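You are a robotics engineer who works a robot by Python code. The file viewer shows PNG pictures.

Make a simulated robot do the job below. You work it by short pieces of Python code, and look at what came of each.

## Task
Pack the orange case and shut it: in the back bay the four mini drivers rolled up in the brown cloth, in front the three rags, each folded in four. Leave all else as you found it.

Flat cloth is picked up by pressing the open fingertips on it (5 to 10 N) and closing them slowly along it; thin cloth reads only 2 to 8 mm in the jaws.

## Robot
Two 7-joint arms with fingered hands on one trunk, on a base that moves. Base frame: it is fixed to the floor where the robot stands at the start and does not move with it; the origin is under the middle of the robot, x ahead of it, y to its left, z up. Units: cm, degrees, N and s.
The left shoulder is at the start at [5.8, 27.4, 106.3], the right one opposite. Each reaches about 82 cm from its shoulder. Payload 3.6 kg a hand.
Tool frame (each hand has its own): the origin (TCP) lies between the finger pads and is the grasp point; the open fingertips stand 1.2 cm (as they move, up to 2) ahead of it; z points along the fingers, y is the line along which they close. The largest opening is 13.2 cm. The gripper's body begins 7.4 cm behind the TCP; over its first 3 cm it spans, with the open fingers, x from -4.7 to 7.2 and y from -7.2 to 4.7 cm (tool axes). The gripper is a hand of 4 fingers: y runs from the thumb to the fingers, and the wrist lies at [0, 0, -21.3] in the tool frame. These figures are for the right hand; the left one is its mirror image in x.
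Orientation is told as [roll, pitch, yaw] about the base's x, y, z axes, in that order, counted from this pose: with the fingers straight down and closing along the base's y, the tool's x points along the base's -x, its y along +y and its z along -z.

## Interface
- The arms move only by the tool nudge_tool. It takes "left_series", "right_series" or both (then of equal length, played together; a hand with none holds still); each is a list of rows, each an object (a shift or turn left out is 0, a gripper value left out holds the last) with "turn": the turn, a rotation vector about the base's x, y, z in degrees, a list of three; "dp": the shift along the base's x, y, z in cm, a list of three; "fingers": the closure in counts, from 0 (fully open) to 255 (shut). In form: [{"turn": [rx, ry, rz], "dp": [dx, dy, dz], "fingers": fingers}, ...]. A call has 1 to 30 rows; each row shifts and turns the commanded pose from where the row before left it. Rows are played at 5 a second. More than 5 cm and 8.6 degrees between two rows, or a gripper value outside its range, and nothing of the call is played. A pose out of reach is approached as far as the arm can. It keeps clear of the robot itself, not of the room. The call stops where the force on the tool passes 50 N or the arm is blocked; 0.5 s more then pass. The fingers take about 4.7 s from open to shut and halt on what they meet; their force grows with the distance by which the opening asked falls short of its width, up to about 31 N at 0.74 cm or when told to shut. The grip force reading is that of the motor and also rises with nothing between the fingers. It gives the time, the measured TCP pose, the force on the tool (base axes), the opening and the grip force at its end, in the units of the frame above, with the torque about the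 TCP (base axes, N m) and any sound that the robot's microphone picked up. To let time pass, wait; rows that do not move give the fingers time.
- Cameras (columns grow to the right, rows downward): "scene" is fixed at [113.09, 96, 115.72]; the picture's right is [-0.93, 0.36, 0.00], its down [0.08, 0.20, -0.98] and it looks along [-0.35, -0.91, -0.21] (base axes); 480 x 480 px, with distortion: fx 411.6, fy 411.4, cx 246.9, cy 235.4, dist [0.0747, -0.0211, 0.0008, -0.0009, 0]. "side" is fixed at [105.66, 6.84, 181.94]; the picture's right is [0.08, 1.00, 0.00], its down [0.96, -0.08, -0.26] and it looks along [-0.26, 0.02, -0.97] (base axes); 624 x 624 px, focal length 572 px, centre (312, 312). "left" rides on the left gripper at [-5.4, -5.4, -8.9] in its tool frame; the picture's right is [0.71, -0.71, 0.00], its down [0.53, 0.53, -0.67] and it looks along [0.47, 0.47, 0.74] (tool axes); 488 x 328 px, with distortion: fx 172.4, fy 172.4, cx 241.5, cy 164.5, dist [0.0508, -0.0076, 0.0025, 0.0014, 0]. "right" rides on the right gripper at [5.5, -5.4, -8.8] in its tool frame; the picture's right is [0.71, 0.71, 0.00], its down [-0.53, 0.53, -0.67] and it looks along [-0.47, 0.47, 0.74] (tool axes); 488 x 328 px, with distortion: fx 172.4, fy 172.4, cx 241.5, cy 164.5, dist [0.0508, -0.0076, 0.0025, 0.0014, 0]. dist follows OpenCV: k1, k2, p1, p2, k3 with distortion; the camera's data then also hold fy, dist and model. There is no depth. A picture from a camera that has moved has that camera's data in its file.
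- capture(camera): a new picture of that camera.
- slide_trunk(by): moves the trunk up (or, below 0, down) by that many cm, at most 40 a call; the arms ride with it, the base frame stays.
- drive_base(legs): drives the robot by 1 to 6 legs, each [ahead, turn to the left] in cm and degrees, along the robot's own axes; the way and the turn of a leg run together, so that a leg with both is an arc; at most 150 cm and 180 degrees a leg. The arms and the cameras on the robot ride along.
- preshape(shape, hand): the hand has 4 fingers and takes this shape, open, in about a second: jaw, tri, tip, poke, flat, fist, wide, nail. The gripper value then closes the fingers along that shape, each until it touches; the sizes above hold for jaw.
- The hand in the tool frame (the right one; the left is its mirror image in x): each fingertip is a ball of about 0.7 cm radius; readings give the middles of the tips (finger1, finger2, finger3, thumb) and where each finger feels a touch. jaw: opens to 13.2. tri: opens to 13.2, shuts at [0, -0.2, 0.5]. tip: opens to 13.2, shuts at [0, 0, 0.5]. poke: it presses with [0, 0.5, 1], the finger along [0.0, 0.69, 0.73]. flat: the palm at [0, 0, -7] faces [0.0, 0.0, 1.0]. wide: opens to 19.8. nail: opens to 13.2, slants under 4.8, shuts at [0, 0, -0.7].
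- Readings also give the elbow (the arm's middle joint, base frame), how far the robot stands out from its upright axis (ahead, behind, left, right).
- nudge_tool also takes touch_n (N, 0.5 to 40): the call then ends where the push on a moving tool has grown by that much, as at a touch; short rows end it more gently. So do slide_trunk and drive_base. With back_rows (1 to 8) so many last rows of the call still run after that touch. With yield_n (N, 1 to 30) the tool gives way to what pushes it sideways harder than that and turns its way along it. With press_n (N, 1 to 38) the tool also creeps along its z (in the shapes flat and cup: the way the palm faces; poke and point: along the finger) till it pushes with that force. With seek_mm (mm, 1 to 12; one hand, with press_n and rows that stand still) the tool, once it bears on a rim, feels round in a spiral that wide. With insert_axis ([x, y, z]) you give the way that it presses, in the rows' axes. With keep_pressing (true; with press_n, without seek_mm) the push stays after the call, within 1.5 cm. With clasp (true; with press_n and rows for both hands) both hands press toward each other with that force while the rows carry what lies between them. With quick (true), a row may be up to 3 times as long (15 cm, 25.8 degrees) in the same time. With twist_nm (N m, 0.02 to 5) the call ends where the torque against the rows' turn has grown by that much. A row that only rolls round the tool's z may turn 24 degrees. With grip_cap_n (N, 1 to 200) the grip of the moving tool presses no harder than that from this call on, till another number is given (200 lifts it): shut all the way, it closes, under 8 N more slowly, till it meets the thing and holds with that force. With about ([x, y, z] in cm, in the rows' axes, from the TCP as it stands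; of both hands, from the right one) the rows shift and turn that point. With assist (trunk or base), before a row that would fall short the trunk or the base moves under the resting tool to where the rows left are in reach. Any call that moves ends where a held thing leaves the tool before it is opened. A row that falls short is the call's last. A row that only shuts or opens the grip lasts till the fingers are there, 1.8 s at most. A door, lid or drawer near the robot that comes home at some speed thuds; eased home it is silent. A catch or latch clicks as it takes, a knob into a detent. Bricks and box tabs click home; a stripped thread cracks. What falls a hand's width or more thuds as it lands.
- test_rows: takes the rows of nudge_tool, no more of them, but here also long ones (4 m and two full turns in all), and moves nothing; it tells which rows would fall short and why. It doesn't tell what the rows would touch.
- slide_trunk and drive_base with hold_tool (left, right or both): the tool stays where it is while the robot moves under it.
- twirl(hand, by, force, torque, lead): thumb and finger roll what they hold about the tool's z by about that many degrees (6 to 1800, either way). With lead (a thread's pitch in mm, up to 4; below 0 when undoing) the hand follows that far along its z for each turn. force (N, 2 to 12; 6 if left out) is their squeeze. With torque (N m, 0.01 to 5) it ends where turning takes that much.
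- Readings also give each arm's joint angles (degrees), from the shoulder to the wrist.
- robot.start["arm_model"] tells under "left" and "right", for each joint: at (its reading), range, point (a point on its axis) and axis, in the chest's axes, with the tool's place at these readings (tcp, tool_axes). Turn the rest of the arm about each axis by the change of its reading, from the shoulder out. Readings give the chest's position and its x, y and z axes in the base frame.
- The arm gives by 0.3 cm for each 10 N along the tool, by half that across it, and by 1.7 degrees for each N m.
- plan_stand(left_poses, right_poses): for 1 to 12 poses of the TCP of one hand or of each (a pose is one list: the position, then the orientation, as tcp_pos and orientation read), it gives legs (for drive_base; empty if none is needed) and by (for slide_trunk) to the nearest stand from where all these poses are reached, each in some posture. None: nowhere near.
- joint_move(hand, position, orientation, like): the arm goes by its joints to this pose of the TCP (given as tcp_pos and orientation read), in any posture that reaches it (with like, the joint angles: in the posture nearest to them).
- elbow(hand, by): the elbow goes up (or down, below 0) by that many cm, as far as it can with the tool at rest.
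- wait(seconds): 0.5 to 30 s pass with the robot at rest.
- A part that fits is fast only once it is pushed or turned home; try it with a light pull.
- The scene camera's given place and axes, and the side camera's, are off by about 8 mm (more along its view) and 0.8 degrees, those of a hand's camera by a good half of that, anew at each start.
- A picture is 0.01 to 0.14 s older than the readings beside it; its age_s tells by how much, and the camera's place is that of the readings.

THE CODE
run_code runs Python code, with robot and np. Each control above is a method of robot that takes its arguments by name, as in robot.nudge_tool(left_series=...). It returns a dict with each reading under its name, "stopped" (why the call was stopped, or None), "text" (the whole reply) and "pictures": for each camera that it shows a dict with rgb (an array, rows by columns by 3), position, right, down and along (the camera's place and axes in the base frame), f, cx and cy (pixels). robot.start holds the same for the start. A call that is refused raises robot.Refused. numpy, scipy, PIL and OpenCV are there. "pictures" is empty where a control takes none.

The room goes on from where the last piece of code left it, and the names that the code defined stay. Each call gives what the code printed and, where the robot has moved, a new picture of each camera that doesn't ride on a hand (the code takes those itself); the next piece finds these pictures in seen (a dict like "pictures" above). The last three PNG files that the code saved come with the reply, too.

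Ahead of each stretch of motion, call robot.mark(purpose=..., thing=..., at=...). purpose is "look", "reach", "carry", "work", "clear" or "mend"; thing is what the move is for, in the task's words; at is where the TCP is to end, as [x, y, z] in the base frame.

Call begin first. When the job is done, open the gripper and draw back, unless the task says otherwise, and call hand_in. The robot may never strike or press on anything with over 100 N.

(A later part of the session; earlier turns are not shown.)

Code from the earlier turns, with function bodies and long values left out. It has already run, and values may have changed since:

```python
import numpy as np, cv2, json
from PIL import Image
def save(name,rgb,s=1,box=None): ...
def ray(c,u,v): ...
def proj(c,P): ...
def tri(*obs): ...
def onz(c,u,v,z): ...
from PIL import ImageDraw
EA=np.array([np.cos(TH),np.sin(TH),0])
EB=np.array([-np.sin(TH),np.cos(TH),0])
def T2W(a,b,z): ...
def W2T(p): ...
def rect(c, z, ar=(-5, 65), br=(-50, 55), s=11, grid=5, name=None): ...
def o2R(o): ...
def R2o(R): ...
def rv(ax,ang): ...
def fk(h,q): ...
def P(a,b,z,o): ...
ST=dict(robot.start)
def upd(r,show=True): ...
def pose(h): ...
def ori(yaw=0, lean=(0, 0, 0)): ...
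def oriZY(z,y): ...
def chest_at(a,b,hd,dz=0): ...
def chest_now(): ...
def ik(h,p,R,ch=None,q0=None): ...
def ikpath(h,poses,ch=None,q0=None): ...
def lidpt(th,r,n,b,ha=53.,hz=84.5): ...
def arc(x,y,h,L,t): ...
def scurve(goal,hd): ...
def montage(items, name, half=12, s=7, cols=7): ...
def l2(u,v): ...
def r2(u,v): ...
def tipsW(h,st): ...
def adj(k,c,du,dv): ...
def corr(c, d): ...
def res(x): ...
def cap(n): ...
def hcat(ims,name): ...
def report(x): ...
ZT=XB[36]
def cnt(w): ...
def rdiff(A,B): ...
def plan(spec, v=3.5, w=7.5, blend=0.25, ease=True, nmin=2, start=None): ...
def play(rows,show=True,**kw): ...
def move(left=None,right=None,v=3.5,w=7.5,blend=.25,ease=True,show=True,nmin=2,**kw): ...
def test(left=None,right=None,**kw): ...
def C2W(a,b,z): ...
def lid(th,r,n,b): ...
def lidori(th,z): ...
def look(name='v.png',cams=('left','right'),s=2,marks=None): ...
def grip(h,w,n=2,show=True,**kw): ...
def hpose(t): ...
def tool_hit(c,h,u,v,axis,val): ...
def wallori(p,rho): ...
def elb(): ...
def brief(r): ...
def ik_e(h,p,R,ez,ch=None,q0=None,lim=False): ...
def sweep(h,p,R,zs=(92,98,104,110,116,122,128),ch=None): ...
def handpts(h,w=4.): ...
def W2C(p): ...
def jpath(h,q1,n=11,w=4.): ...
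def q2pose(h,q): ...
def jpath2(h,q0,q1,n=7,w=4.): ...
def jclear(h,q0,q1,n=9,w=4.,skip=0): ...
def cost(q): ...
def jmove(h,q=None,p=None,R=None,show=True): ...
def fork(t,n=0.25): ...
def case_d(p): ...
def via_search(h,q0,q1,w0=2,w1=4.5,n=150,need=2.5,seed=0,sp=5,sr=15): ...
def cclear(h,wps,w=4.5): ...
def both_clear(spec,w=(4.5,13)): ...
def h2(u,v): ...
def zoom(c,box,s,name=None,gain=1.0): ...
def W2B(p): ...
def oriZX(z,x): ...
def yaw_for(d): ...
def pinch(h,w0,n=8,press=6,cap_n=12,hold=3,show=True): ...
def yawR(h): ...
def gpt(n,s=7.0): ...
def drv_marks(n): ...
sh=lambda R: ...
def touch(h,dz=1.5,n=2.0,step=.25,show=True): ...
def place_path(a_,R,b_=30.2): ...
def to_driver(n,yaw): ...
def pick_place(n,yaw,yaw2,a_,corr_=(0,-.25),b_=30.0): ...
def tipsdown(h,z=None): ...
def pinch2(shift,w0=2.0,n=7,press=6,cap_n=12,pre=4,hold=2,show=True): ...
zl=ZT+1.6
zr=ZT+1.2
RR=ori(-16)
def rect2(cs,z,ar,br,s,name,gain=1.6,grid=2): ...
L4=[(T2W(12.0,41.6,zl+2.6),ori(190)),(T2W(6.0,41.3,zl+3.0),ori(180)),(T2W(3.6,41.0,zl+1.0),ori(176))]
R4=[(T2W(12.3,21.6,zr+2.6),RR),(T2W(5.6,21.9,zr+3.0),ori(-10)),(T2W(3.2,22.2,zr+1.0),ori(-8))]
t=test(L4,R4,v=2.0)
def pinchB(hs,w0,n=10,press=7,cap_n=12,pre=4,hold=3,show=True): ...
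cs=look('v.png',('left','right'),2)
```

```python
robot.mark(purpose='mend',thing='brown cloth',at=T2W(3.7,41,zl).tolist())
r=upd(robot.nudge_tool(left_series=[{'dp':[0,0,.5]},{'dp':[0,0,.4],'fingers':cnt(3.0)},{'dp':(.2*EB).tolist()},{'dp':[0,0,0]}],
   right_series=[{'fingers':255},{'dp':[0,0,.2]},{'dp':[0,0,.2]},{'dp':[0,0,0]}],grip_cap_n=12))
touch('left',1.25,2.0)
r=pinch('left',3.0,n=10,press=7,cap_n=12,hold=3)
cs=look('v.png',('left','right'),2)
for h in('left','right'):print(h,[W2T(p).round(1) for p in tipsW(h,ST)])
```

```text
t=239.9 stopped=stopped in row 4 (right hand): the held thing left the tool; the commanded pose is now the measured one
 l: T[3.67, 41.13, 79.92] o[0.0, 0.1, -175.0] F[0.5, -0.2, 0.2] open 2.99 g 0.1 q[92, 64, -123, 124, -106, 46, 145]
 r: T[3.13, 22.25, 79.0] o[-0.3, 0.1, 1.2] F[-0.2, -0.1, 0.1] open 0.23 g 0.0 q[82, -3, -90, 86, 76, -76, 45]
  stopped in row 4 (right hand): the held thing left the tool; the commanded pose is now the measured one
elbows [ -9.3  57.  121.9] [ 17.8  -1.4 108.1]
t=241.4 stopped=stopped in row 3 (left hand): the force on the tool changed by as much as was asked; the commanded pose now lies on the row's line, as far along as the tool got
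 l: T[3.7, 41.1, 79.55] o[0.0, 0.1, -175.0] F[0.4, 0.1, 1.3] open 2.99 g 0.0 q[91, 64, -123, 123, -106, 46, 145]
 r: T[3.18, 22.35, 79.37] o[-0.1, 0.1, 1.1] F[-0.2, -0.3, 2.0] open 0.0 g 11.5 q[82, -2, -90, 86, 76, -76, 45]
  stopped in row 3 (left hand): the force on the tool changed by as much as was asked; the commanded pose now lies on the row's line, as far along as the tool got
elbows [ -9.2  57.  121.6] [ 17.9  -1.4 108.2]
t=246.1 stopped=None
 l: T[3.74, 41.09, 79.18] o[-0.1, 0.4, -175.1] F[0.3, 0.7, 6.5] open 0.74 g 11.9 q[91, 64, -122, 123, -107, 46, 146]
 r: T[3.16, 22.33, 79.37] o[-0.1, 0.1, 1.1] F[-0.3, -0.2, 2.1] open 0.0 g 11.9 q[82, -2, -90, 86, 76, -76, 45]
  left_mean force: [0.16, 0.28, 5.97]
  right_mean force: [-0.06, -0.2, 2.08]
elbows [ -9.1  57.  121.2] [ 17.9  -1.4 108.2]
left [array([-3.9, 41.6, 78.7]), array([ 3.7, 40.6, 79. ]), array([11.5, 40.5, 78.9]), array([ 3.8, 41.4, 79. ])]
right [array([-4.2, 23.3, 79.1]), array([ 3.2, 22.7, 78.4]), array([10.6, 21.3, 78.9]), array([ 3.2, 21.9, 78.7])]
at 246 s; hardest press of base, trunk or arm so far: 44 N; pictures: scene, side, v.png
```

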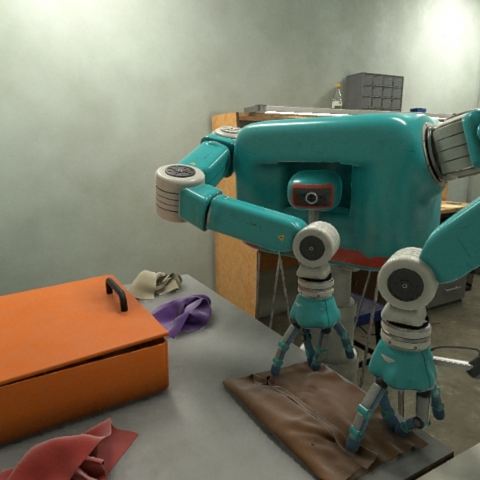

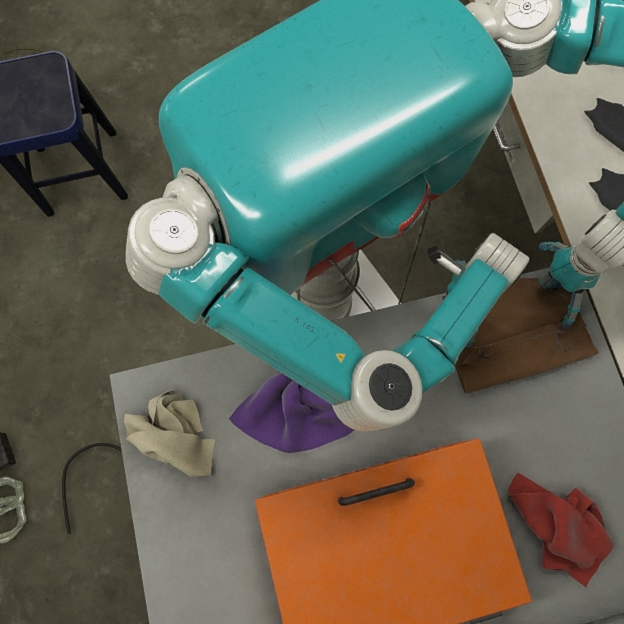

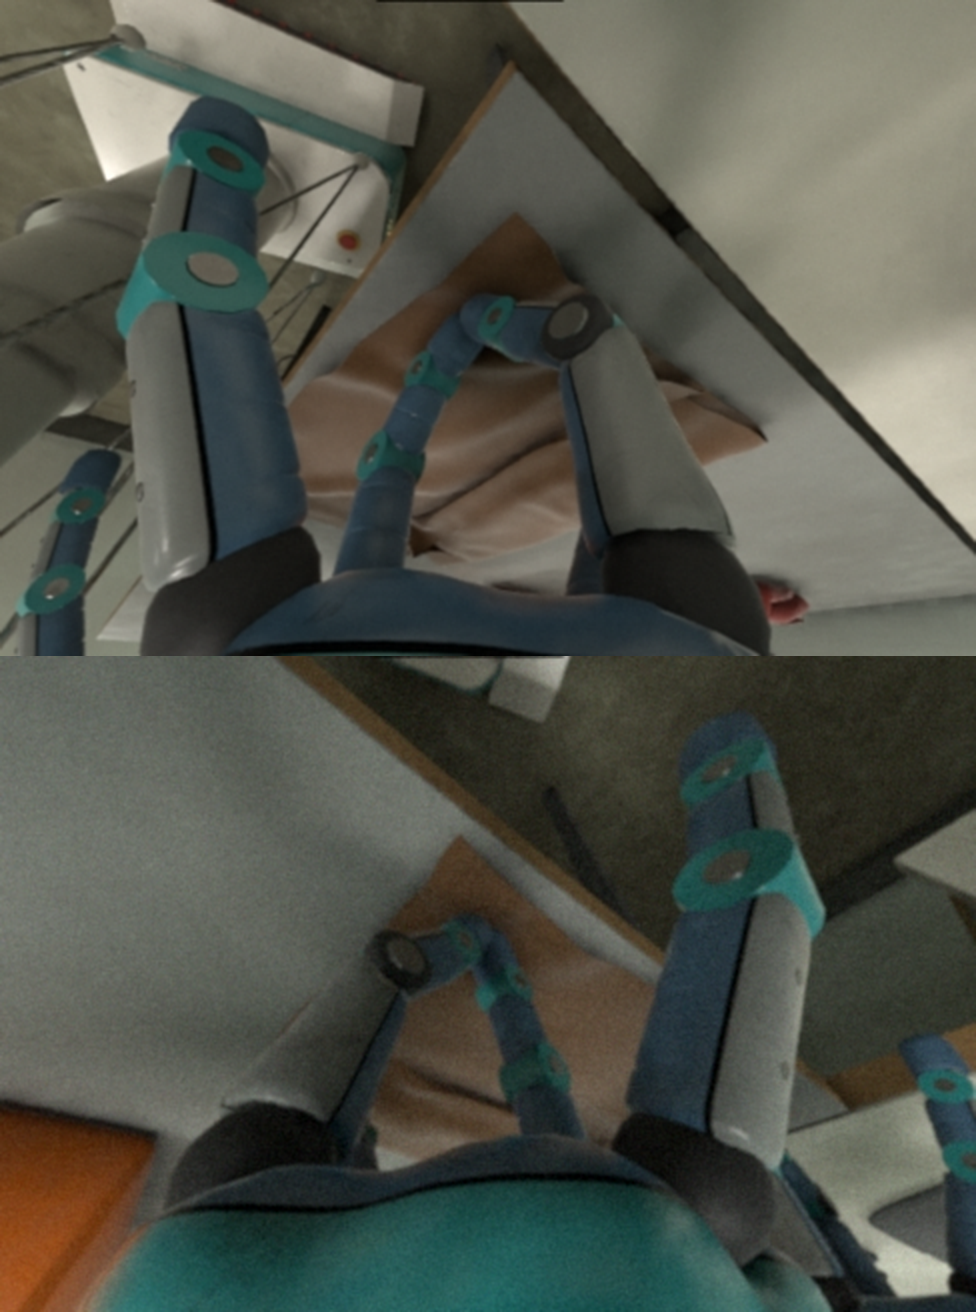

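```python
robot.mark(purpose='mend',thing='brown cloth',at=T2W(3.3,22.2,zr).tolist())
r=upd(robot.nudge_tool(right_series=[{'dp':[0,0,.4]},{'dp':[0,0,.1],'fingers':cnt(3.0)},{'dp':(.15*EA-.1*EB).tolist()},{'dp':[0,0,0]},{'dp':[0,0,0]}],grip_cap_n=12))
touch('right',1.25,2.0)
r=pinch('right',3.0,n=10,press=7,cap_n=12,hold=3)
cs=look('v.png',('left','right'),2)
for h in('left','right'):print(h,[W2T(p).round(1) for p in tipsW(h,ST)])
```

```text
t=247.3 stopped=None
 l: T[3.74, 41.07, 79.18] o[-0.1, 0.5, -175.1] F[0.3, 0.6, 6.7] open 0.74 g 11.8 q[91, 64, -122, 123, -108, 46, 146]
 r: T[3.27, 22.24, 79.83] o[-0.1, 0.1, 1.1] F[-0.1, 0.0, -0.1] open 2.97 g 0.1 q[82, -2, -89, 87, 76, -77, 46]
  left_mean force: [0.26, 0.58, 6.69]
  right_mean force: [-0.16, 0.0, -0.1]
elbows [ -9.2  57.  121.2] [ 18.1  -1.6 108.5]
t=248.8 stopped=stopped in row 5 (right hand): the force on the tool changed by as much as was asked; the commanded pose now lies on the row's line, as far along as the tool got
 l: T[3.78, 41.07, 79.23] o[0.0, 0.6, -175.1] F[1.1, -0.2, 2.2] open 0.67 g 12.3 q[91, 64, -122, 123, -108, 46, 146]
 r: T[3.34, 22.25, 79.04] o[-0.1, 0.2, 1.2] F[-0.4, 0.0, 1.0] open 3.04 g 0.0 q[82, -2, -90, 86, 76, -76, 45]
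  stopped in row 5 (right hand): the force on the tool changed by as much as was asked; the commanded pose now lies on the row's line, as far along as the tool got
elbows [ -9.2  57.  121.2] [ 17.9  -1.5 108. ]
t=253.8 stopped=None
 l: T[3.76, 41.08, 79.25] o[-0.1, 0.6, -175.1] F[0.9, -0.3, 2.2] open 0.64 g 12.2 q[91, 64, -122, 123, -108, 46, 146]
 r: T[3.3, 22.22, 78.77] o[-0.1, 0.1, 1.2] F[0.1, 0.2, 6.5] open 1.1 g 12.1 q[81, -3, -90, 86, 76, -76, 45]
  left_mean force: [0.93, -0.24, 2.07]
  right_mean force: [-0.02, -0.42, 6.45]
elbows [ -9.2  57.  121.2] [ 17.9  -1.6 107.8]
left [array([-3.7, 41.6, 78.7]), array([ 3.7, 40.6, 79. ]), array([11.4, 40.6, 79. ]), array([ 3.9, 41.4, 79.1])]
right [array([-4.2, 23.3, 78.4]), array([ 3.3, 22.6, 78.6]), array([10.9, 21.2, 78.5]), array([ 3.2, 21.6, 78.6])]
at 254 s; hardest press of base, trunk or arm so far: 44 N; pictures: scene, side, v.png
```

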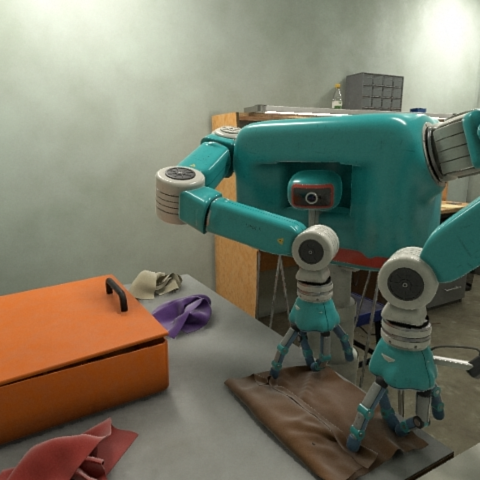

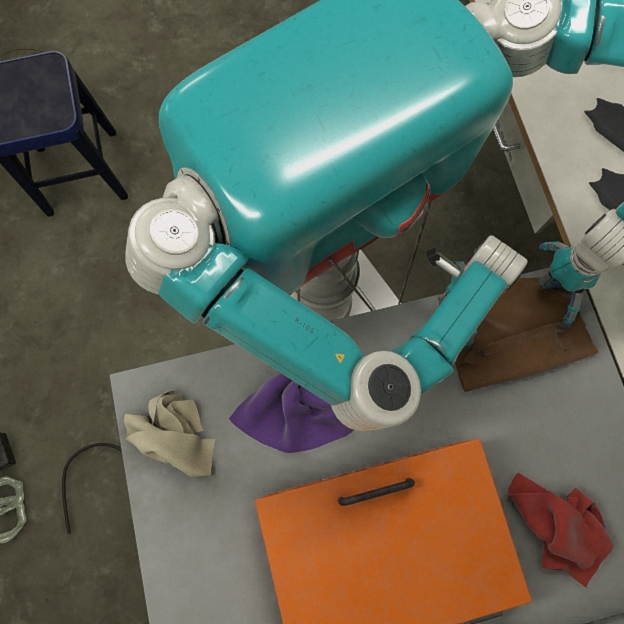

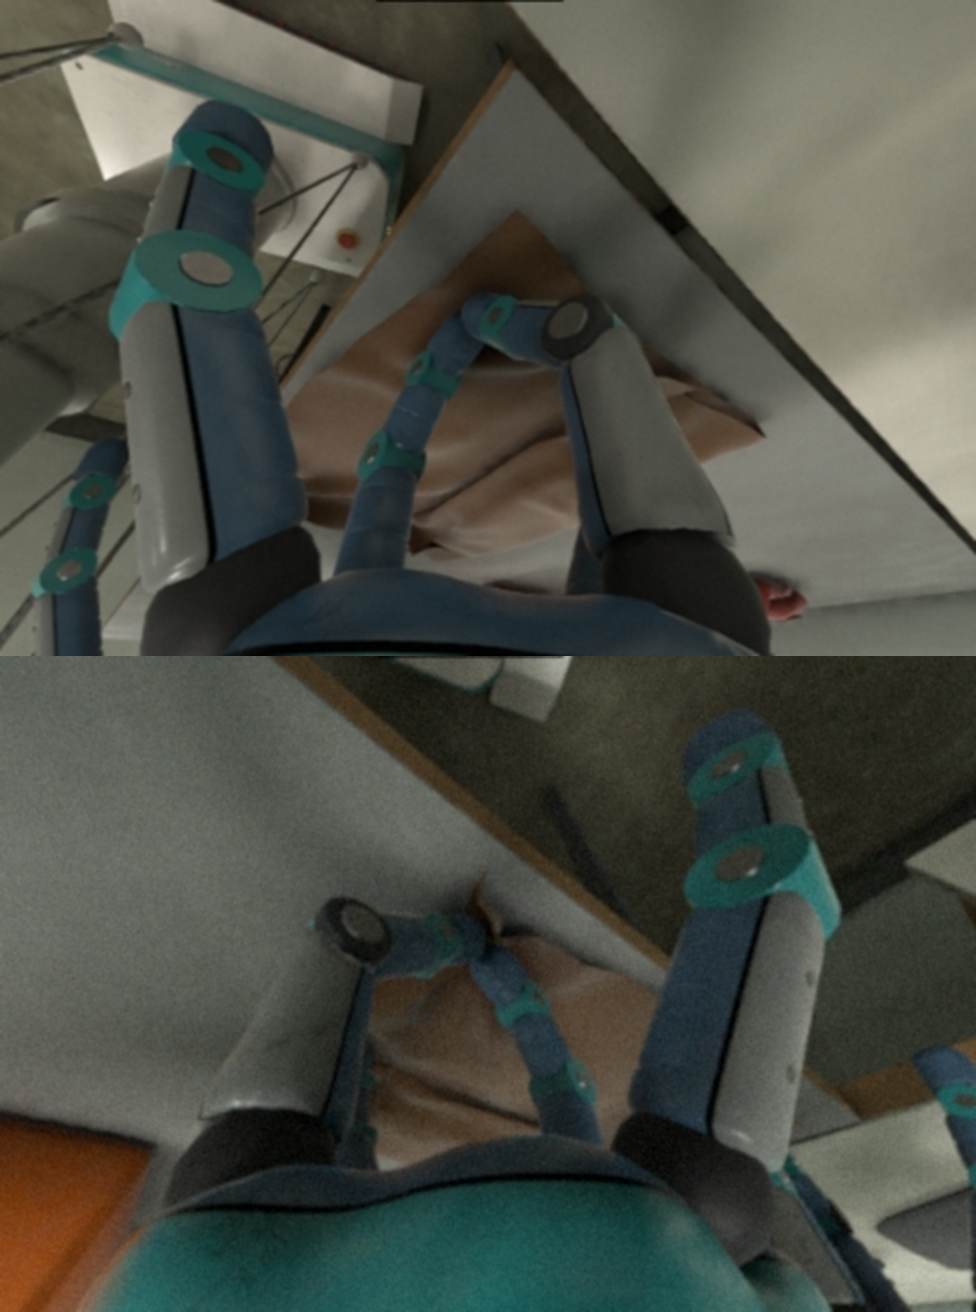

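```python
L5=[(T2W(3.9,41.0,zl+1.5),ori(175)),(T2W(5.0,41.0,zl+4.0),ori(173))]
R5=[(T2W(3.5,22.2,zr+1.5),ori(-8)),(T2W(4.6,22.2,zr+4.0),ori(-6))]
robot.mark(purpose='work',thing='brown cloth',at=L5[-1][0].tolist())
r=move(L5,R5,v=1.2)
cs=look('v.png',('left','right'),2)
zoom(cap('scene'),(200,300,480,480),4,'sc.png')
```

```text
t=254.8 stopped=stopped in row 3 (left hand): the held thing left the tool; the commanded pose is now the measured one
 l: T[3.99, 41.04, 80.8] o[-0.2, 0.0, -175.9] F[0.3, 0.2, 0.6] open 0.0 g 1.4 q[93, 65, -122, 124, -104, 48, 143]
 r: T[3.6, 22.18, 80.16] o[-0.1, 0.2, 1.1] F[-0.2, -0.1, 0.0] open 0.99 g 11.6 q[82, -2, -89, 87, 76, -77, 45]
  stopped in row 3 (left hand): the held thing left the tool; the commanded pose is now the measured one
elbows [ -9.5  57.  122.3] [ 18.3  -1.8 108.6]
at 255 s; hardest press of base, trunk or arm so far: 44 N; pictures: scene, side, v.png, sc.png
```

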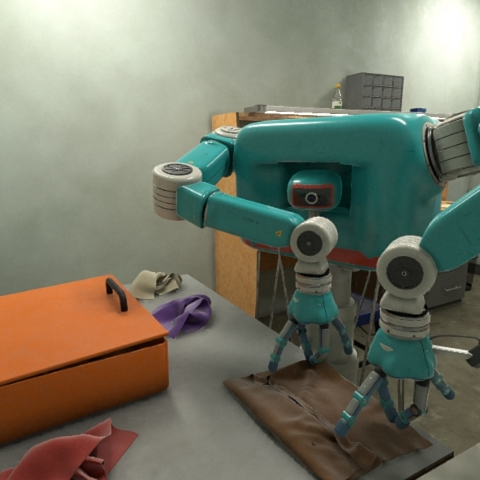

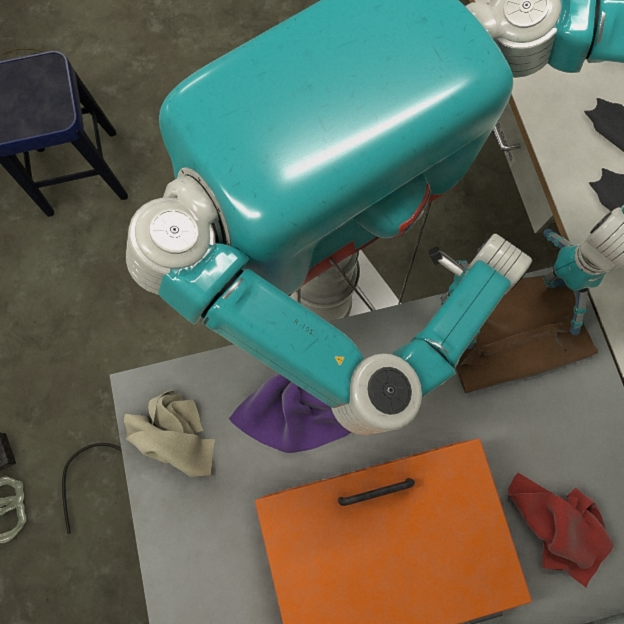

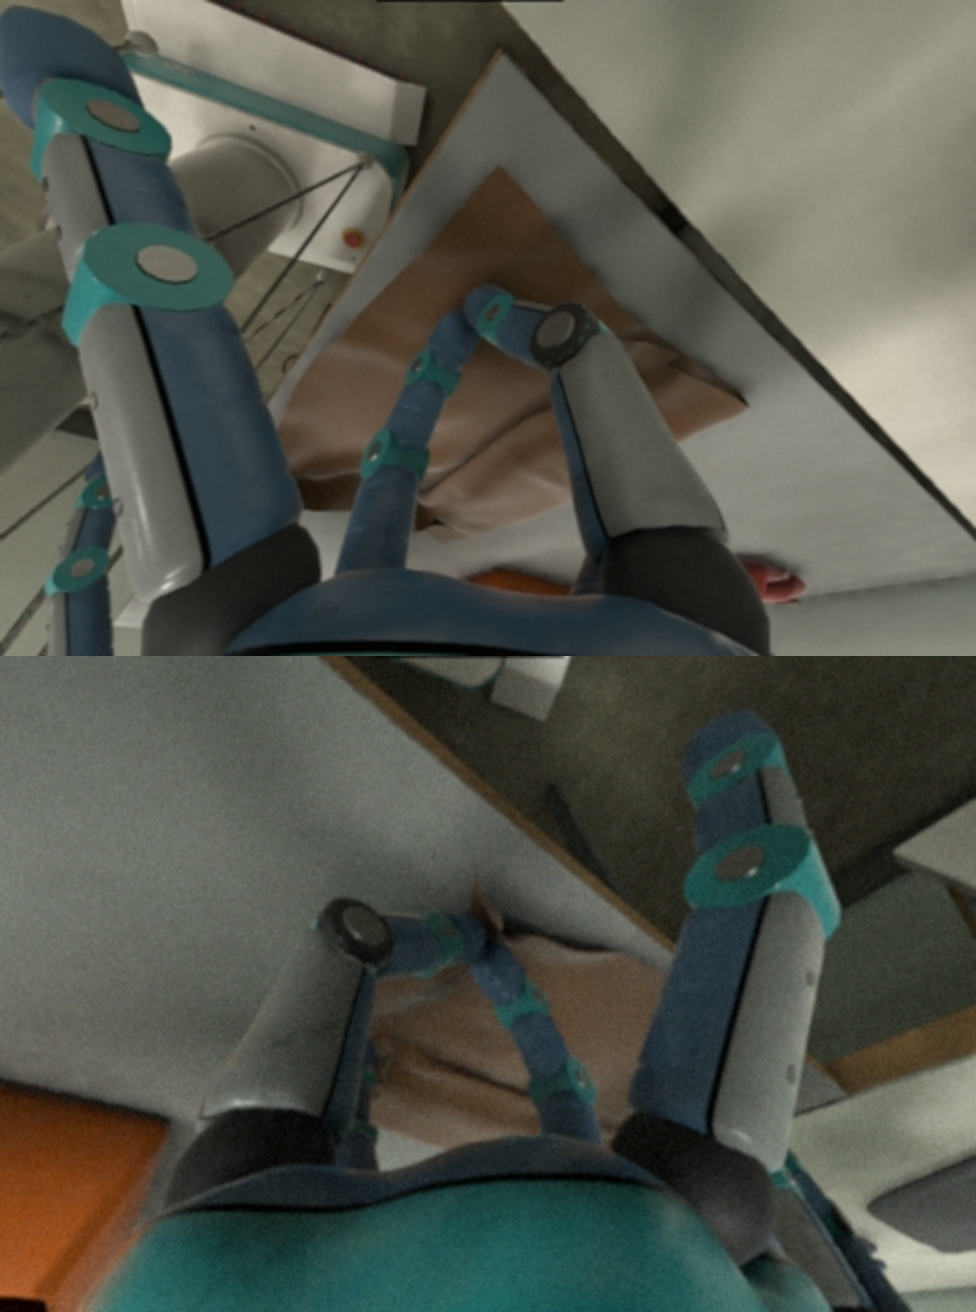

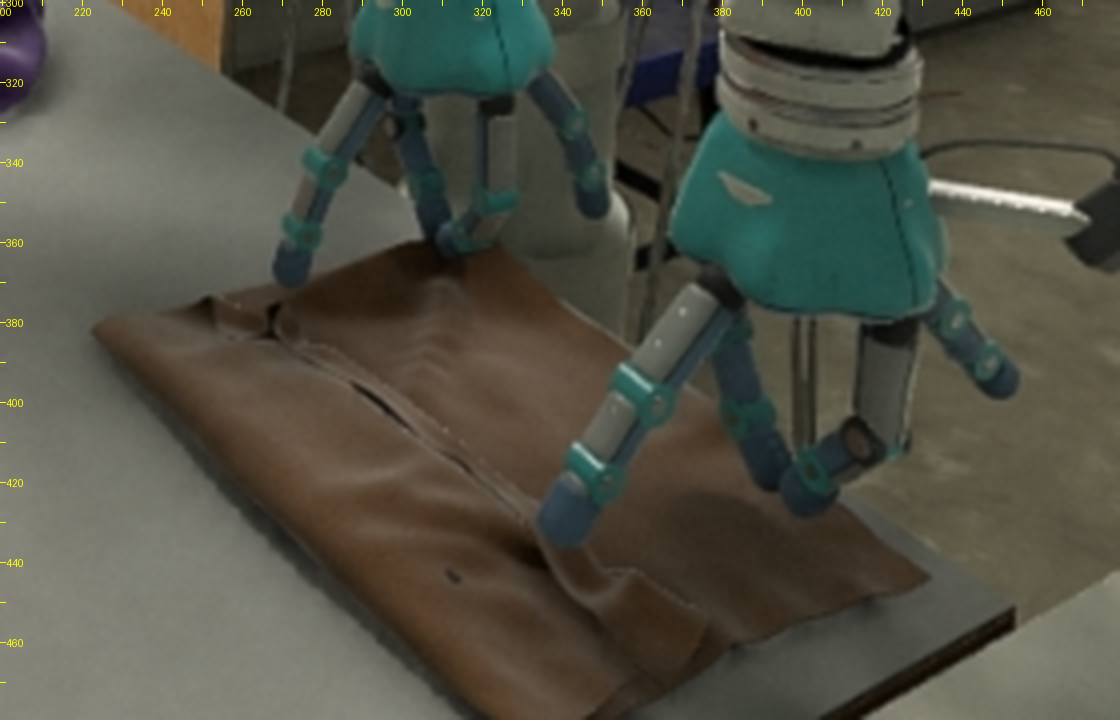

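```python
c=cs['left'];t=tipsW('left',ST)
I=zoom(c,(190,70,310,200),8,None,1.7);d=ImageDraw.Draw(I)
for p in t[[1,3]]:
    u,v=proj(c,p)[0];rr=.7/np.linalg.norm(p-c['position'])*c['f']*8*1.0
    x=(u+.5-190)*8;y=(v+.5-70)*8;d.ellipse([x-rr,y-rr,x+rr,y+rr],outline=(0,255,0))
I.save('z.png')
rect2([c],ZT+.15,(-2,12),(32,48),55,'r.png',1.7,1)
```

```text
at 255 s; hardest press of base, trunk or arm so far: 44 N; pictures: z.png, r.png
```

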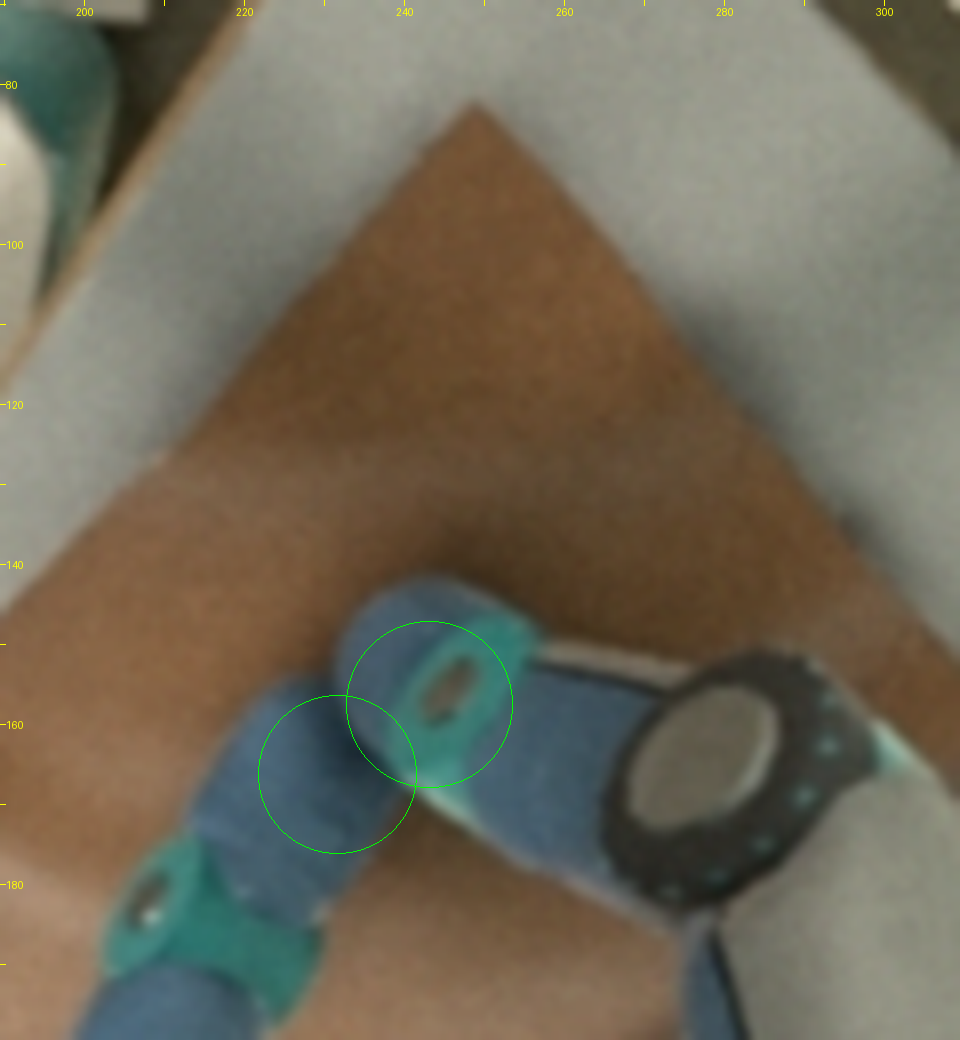

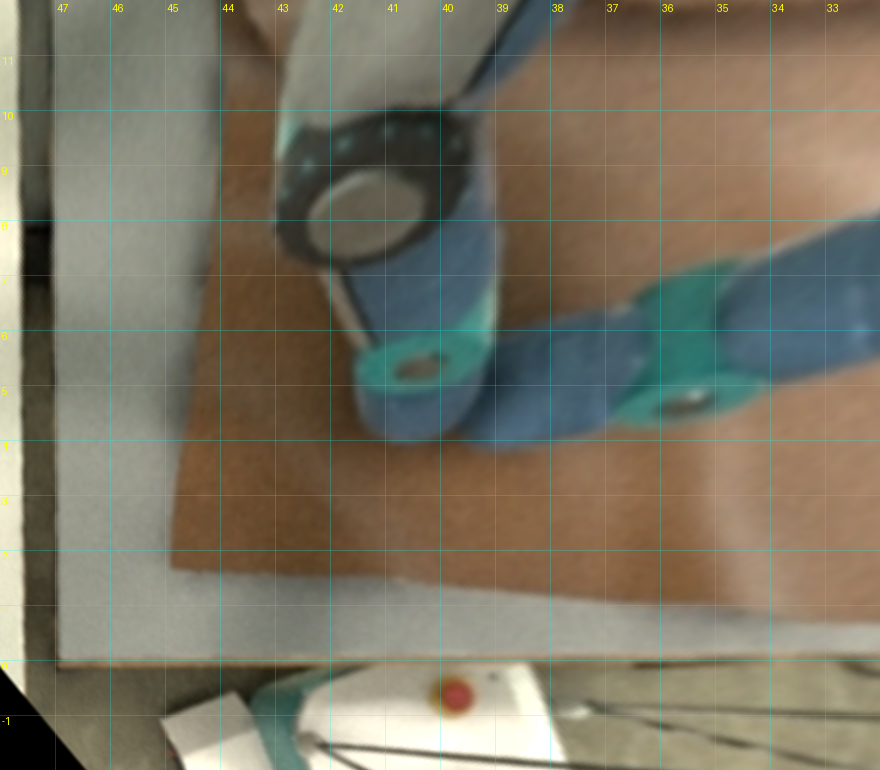

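```python
robot.mark(purpose='mend',thing='brown cloth',at=T2W(2.85,41.15,zl).tolist())
move(left=[(T2W(2.85,41.15,zl+.7),ori(176),3.0)],nmin=6,v=1.0)
touch('left',1.25,2.0)
print([W2T(p).round(1) for p in tipsW('left',ST)])
r=pinch('left',3.0,n=10,press=7,cap_n=12,hold=3)
cs=look('v.png',('left',),2)
```

```text
t=256.5 stopped=None
 l: T[2.85, 41.18, 80.15] o[0.0, 0.0, -174.8] F[0.6, 0.0, 0.6] open 2.97 g 0.0 q[91, 66, -122, 125, -107, 47, 145]
 r: T[3.6, 22.17, 80.18] o[-0.1, 0.2, 1.2] F[-0.2, 0.1, -0.1] open 0.99 g 11.7 q[82, -2, -88, 87, 76, -77, 45]
elbows [-10.2  57.4 121.8] [ 18.3  -1.8 108.6]
t=257.8 stopped=stopped in row 4 (left hand): the force on the tool changed by as much as was asked; the commanded pose now lies on the row's line, as far along as the tool got
 l: T[2.87, 41.17, 79.55] o[-0.1, 0.0, -174.8] F[0.3, 0.2, 1.5] open 2.99 g 0.0 q[90, 65, -122, 125, -108, 47, 146]
 r: T[3.6, 22.16, 80.18] o[-0.1, 0.2, 1.1] F[-0.2, 0.1, -0.1] open 0.99 g 12.5 q[82, -2, -88, 87, 76, -77, 45]
  stopped in row 4 (left hand): the force on the tool changed by as much as was asked; the commanded pose now lies on the row's line, as far along as the tool got
elbows [-10.   57.4 121.3] [ 18.3  -1.8 108.6]
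[array([-6.2, 41.8, 80. ]), array([ 2.7, 39.1, 79. ]), array([12.5, 40.4, 80.5]), array([ 3. , 43.3, 79.1])]
t=262.8 stopped=None
 l: T[2.84, 41.18, 79.26] o[-0.1, 0.1, -174.9] F[0.5, -0.2, 7.5] open 1.17 g 11.5 q[90, 65, -122, 124, -109, 47, 146]
 r: T[3.59, 22.15, 80.2] o[-0.1, 0.2, 1.1] F[-0.2, 0.1, -0.1] open 0.99 g 12.0 q[82, -2, -88, 87, 76, -77, 45]
  left_mean force: [0.37, 0.24, 6.32]
  right_mean force: [-0.2, 0.11, -0.1]
elbows [-10.   57.4 121. ] [ 18.3  -1.8 108.6]
at 264 s; hardest press of base, trunk or arm so far: 44 N; pictures: scene, side, v.png
```

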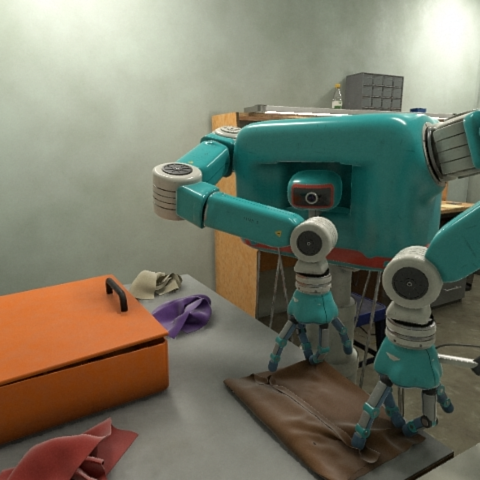

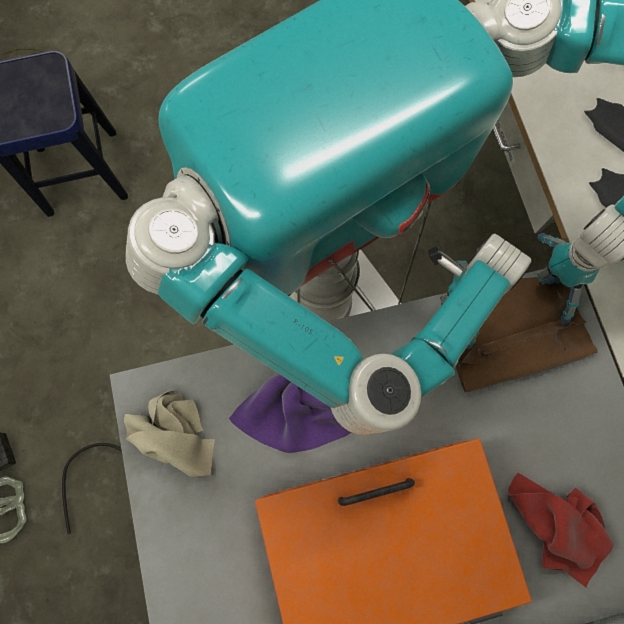

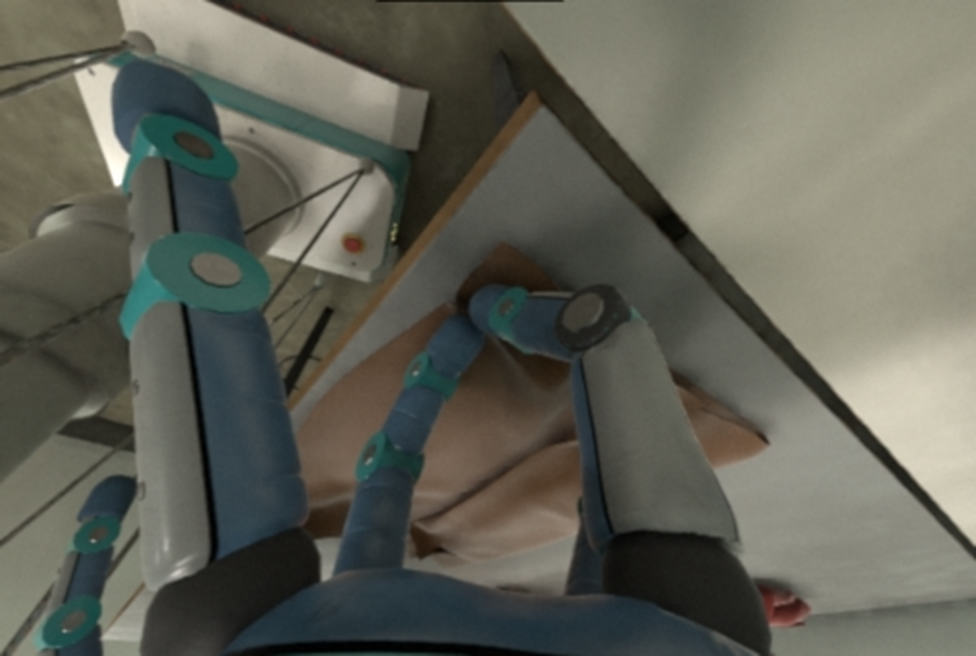

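```python
L5=[(T2W(3.3,41.15,zl+2.0),ori(175)),(T2W(5.0,41.1,zl+5.6),ori(173)),(T2W(8.6,41.0,zl+8.7),ori(170)),(T2W(13.0,41.0,zl+9.7),ori(168))]
R5=[(T2W(3.9,22.2,zr+2.2),ori(-8)),(T2W(5.3,22.2,zr+5.4),ori(-5)),(T2W(8.9,22.2,zr+8.5),ori(-2)),(T2W(13.2,22.2,zr+9.5),ori(1))]
L6=[(T2W(17.2,41.0,zl+8.0),ori(165)),(T2W(19.7,41.0,zl+5.0),ori(162)),(T2W(20.3,41.0,zl+1.2),ori(160))]
R6=[(T2W(17.4,22.2,zr+7.9),ori(4)),(T2W(19.9,22.2,zr+5.0),ori(7)),(T2W(20.5,22.2,zr+1.2),ori(9))]
t=test(L5+L6,R5+R6,v=1.6);both_clear({'left':L5+L6,'right':R5+R6},(1,1))
if 'every row' in t['text']:
    robot.mark(purpose='work',thing='brown cloth',at=L5[-1][0].tolist())
    r=move(L5,R5,v=1.5)
    cs=look('v.png',('left','right'),2)
    zoom(cap('scene'),(200,300,480,480),4,'sc.png')
```

```text
20 rows: every row is in reach
left fingertips at the last pose, as now bent (base frame): [[84.2, 59.8, 80.4], [92.4, 57.6, 80.3], [100.3, 56.7, 80.1], [92.7, 58.9, 80.2]]
right fingertips at the last pose, as now bent (base frame): [[88.6, 37.3, 79.9], [95.6, 40.2, 80.0], [102.9, 42.0, 79.8], [96.0, 39.0, 79.9]]
min hands, caseL, caseR, tableL, tableR [ 7.8 21.3  4.7  1.   1.2]
t=266.7 stopped=None
 l: T[13.06, 40.98, 88.9] o[0.1, 0.0, 177.1] F[0.4, -0.2, 0.6] open 1.03 g 11.9 q[100, 61, -112, 110, -81, 57, 119]
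 r: T[13.17, 22.18, 88.54] o[0.0, 0.0, 10.3] F[-0.3, 0.1, -0.1] open 0.99 g 11.9 q[88, 10, -80, 86, 85, -84, 23]
elbows [ -7.4  54.9 125.6] [ 22.1  -5.1 113.5]
at 267 s; hardest press of base, trunk or arm so far: 44 N; pictures: scene, side, v.png, sc.png
```

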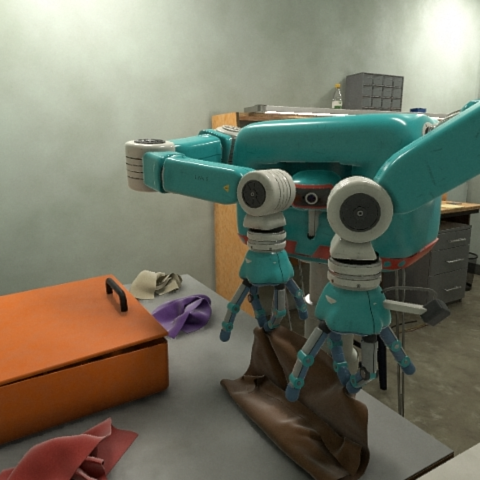

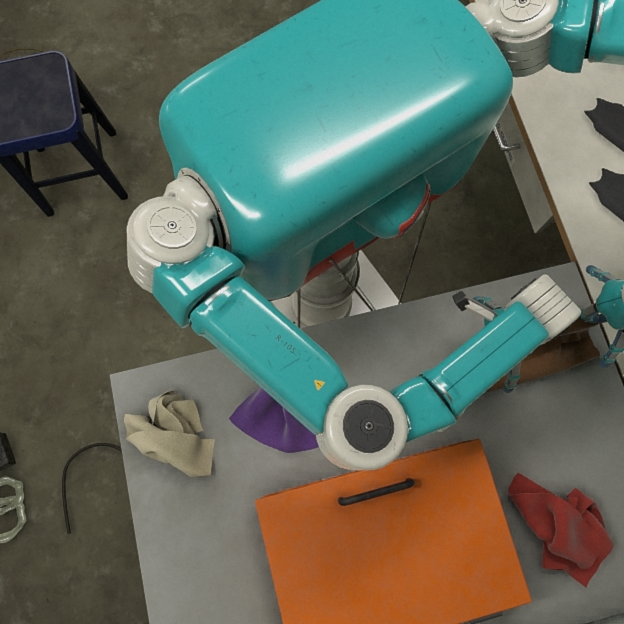

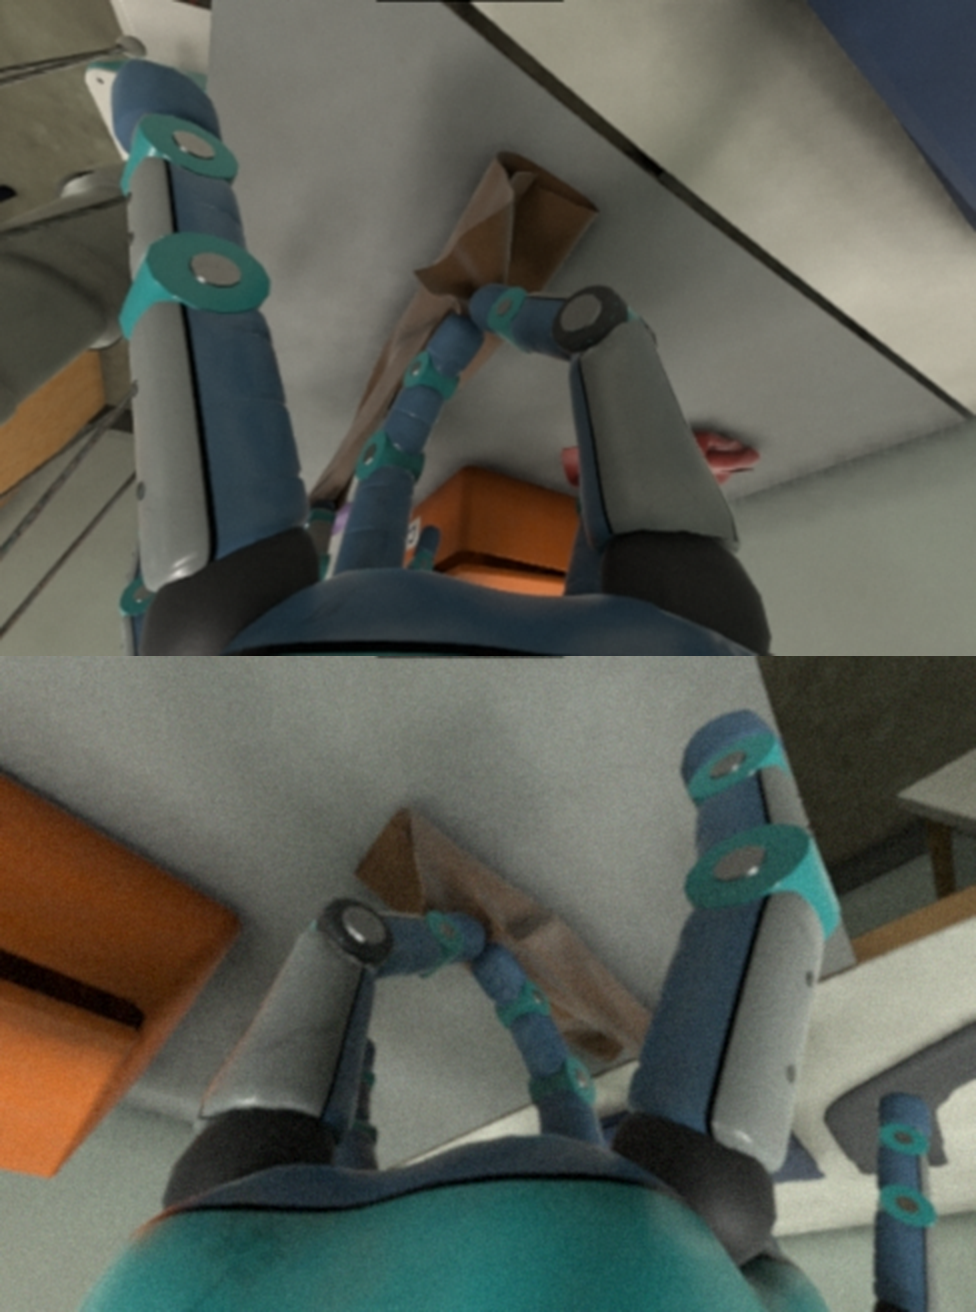

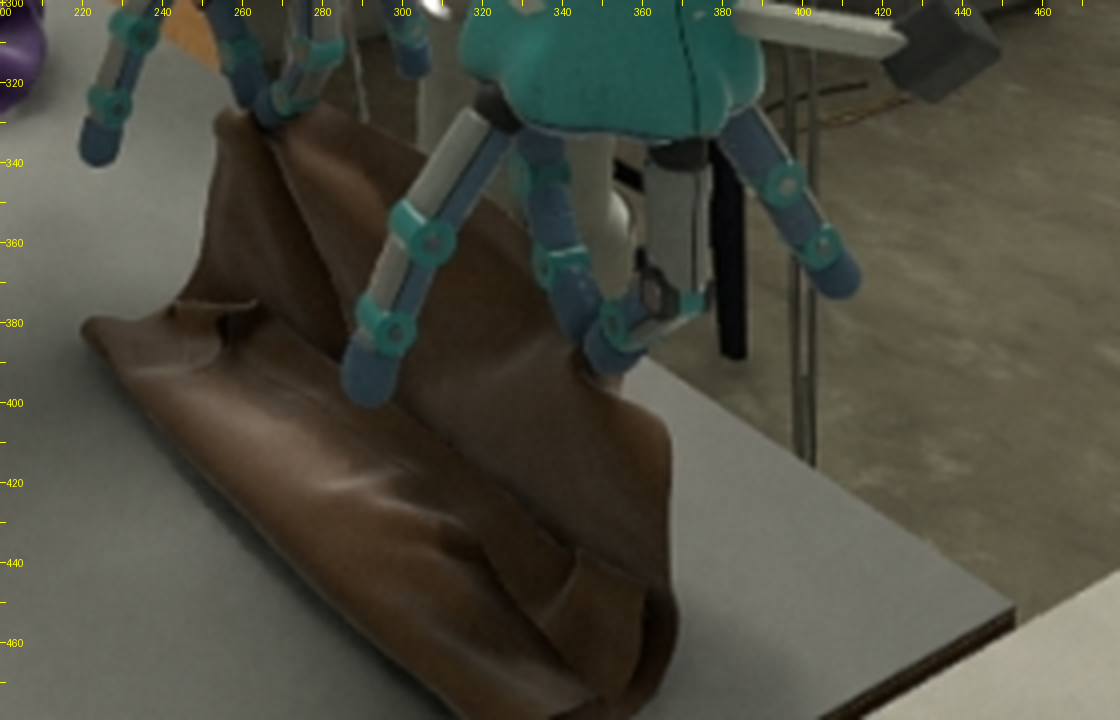

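```python
rect2([cs['left'],cs['right'],cap('side')],ZT+1.0,(6,24),(14,48),22,'r.png',1.6)
```

```text
at 267 s; hardest press of base, trunk or arm so far: 44 N; pictures: r.png
```

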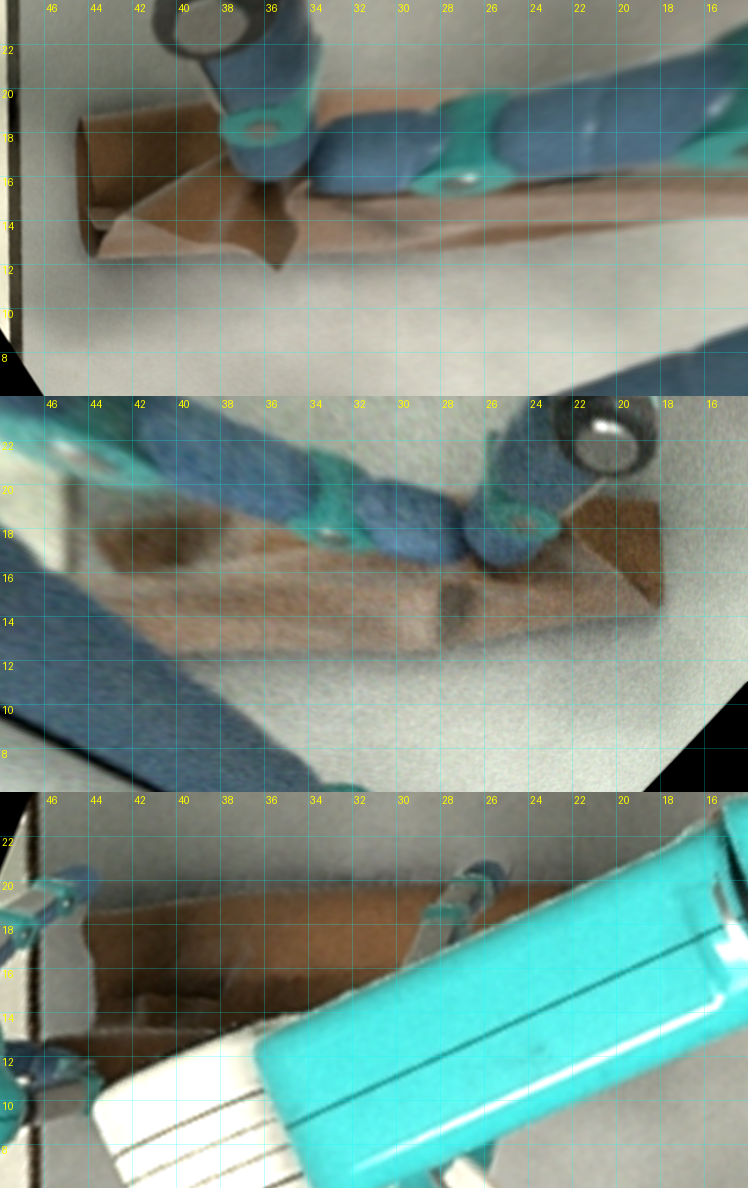

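```python
L6=[(T2W(15.6,41.1,zl+13.0),ori(167))]
R6=[(T2W(15.8,22.1,zr+12.4),ori(2))]
t=test(L6,R6,v=1.0)
if 'every row' in t['text']:
    robot.mark(purpose='work',thing='brown cloth',at=L6[-1][0].tolist())
    r=move(L6,R6,v=.8)
    cs=look('v.png',('left','right'),2)
    zoom(cap('scene'),(190,280,420,480),5,'sc.png',1.4)
    rect2([cs['left'],cs['right'],cap('side')],ZT+1.0,(9,27),(14,48),22,'r.png',1.6)
```

```text
7 rows: every row is in reach
left fingertips at the last pose, as now bent (base frame): [[79.4, 58.1, 92.4], [87.8, 56.9, 92.2], [95.3, 57.0, 92.0], [87.9, 58.2, 92.1]]
right fingertips at the last pose, as now bent (base frame): [[83.7, 37.4, 91.1], [91.0, 39.4, 91.3], [98.5, 40.3, 91.1], [91.3, 38.2, 91.1]]
t=268.7 stopped=None
 l: T[15.54, 41.11, 92.47] o[0.3, -0.1, 176.1] F[0.3, -0.3, 0.5] open 1.03 g 11.9 q[104, 60, -111, 105, -74, 61, 113]
 r: T[15.87, 22.13, 91.5] o[0.0, 0.1, 10.7] F[-0.2, 0.0, -0.2] open 0.99 g 11.4 q[91, 12, -78, 84, 89, -85, 18]
elbows [ -6.8  54.  127.1] [ 22.7  -5.9 115.6]
at 269 s; hardest press of base, trunk or arm so far: 44 N; pictures: scene, side, v.png, sc.png, r.png
```

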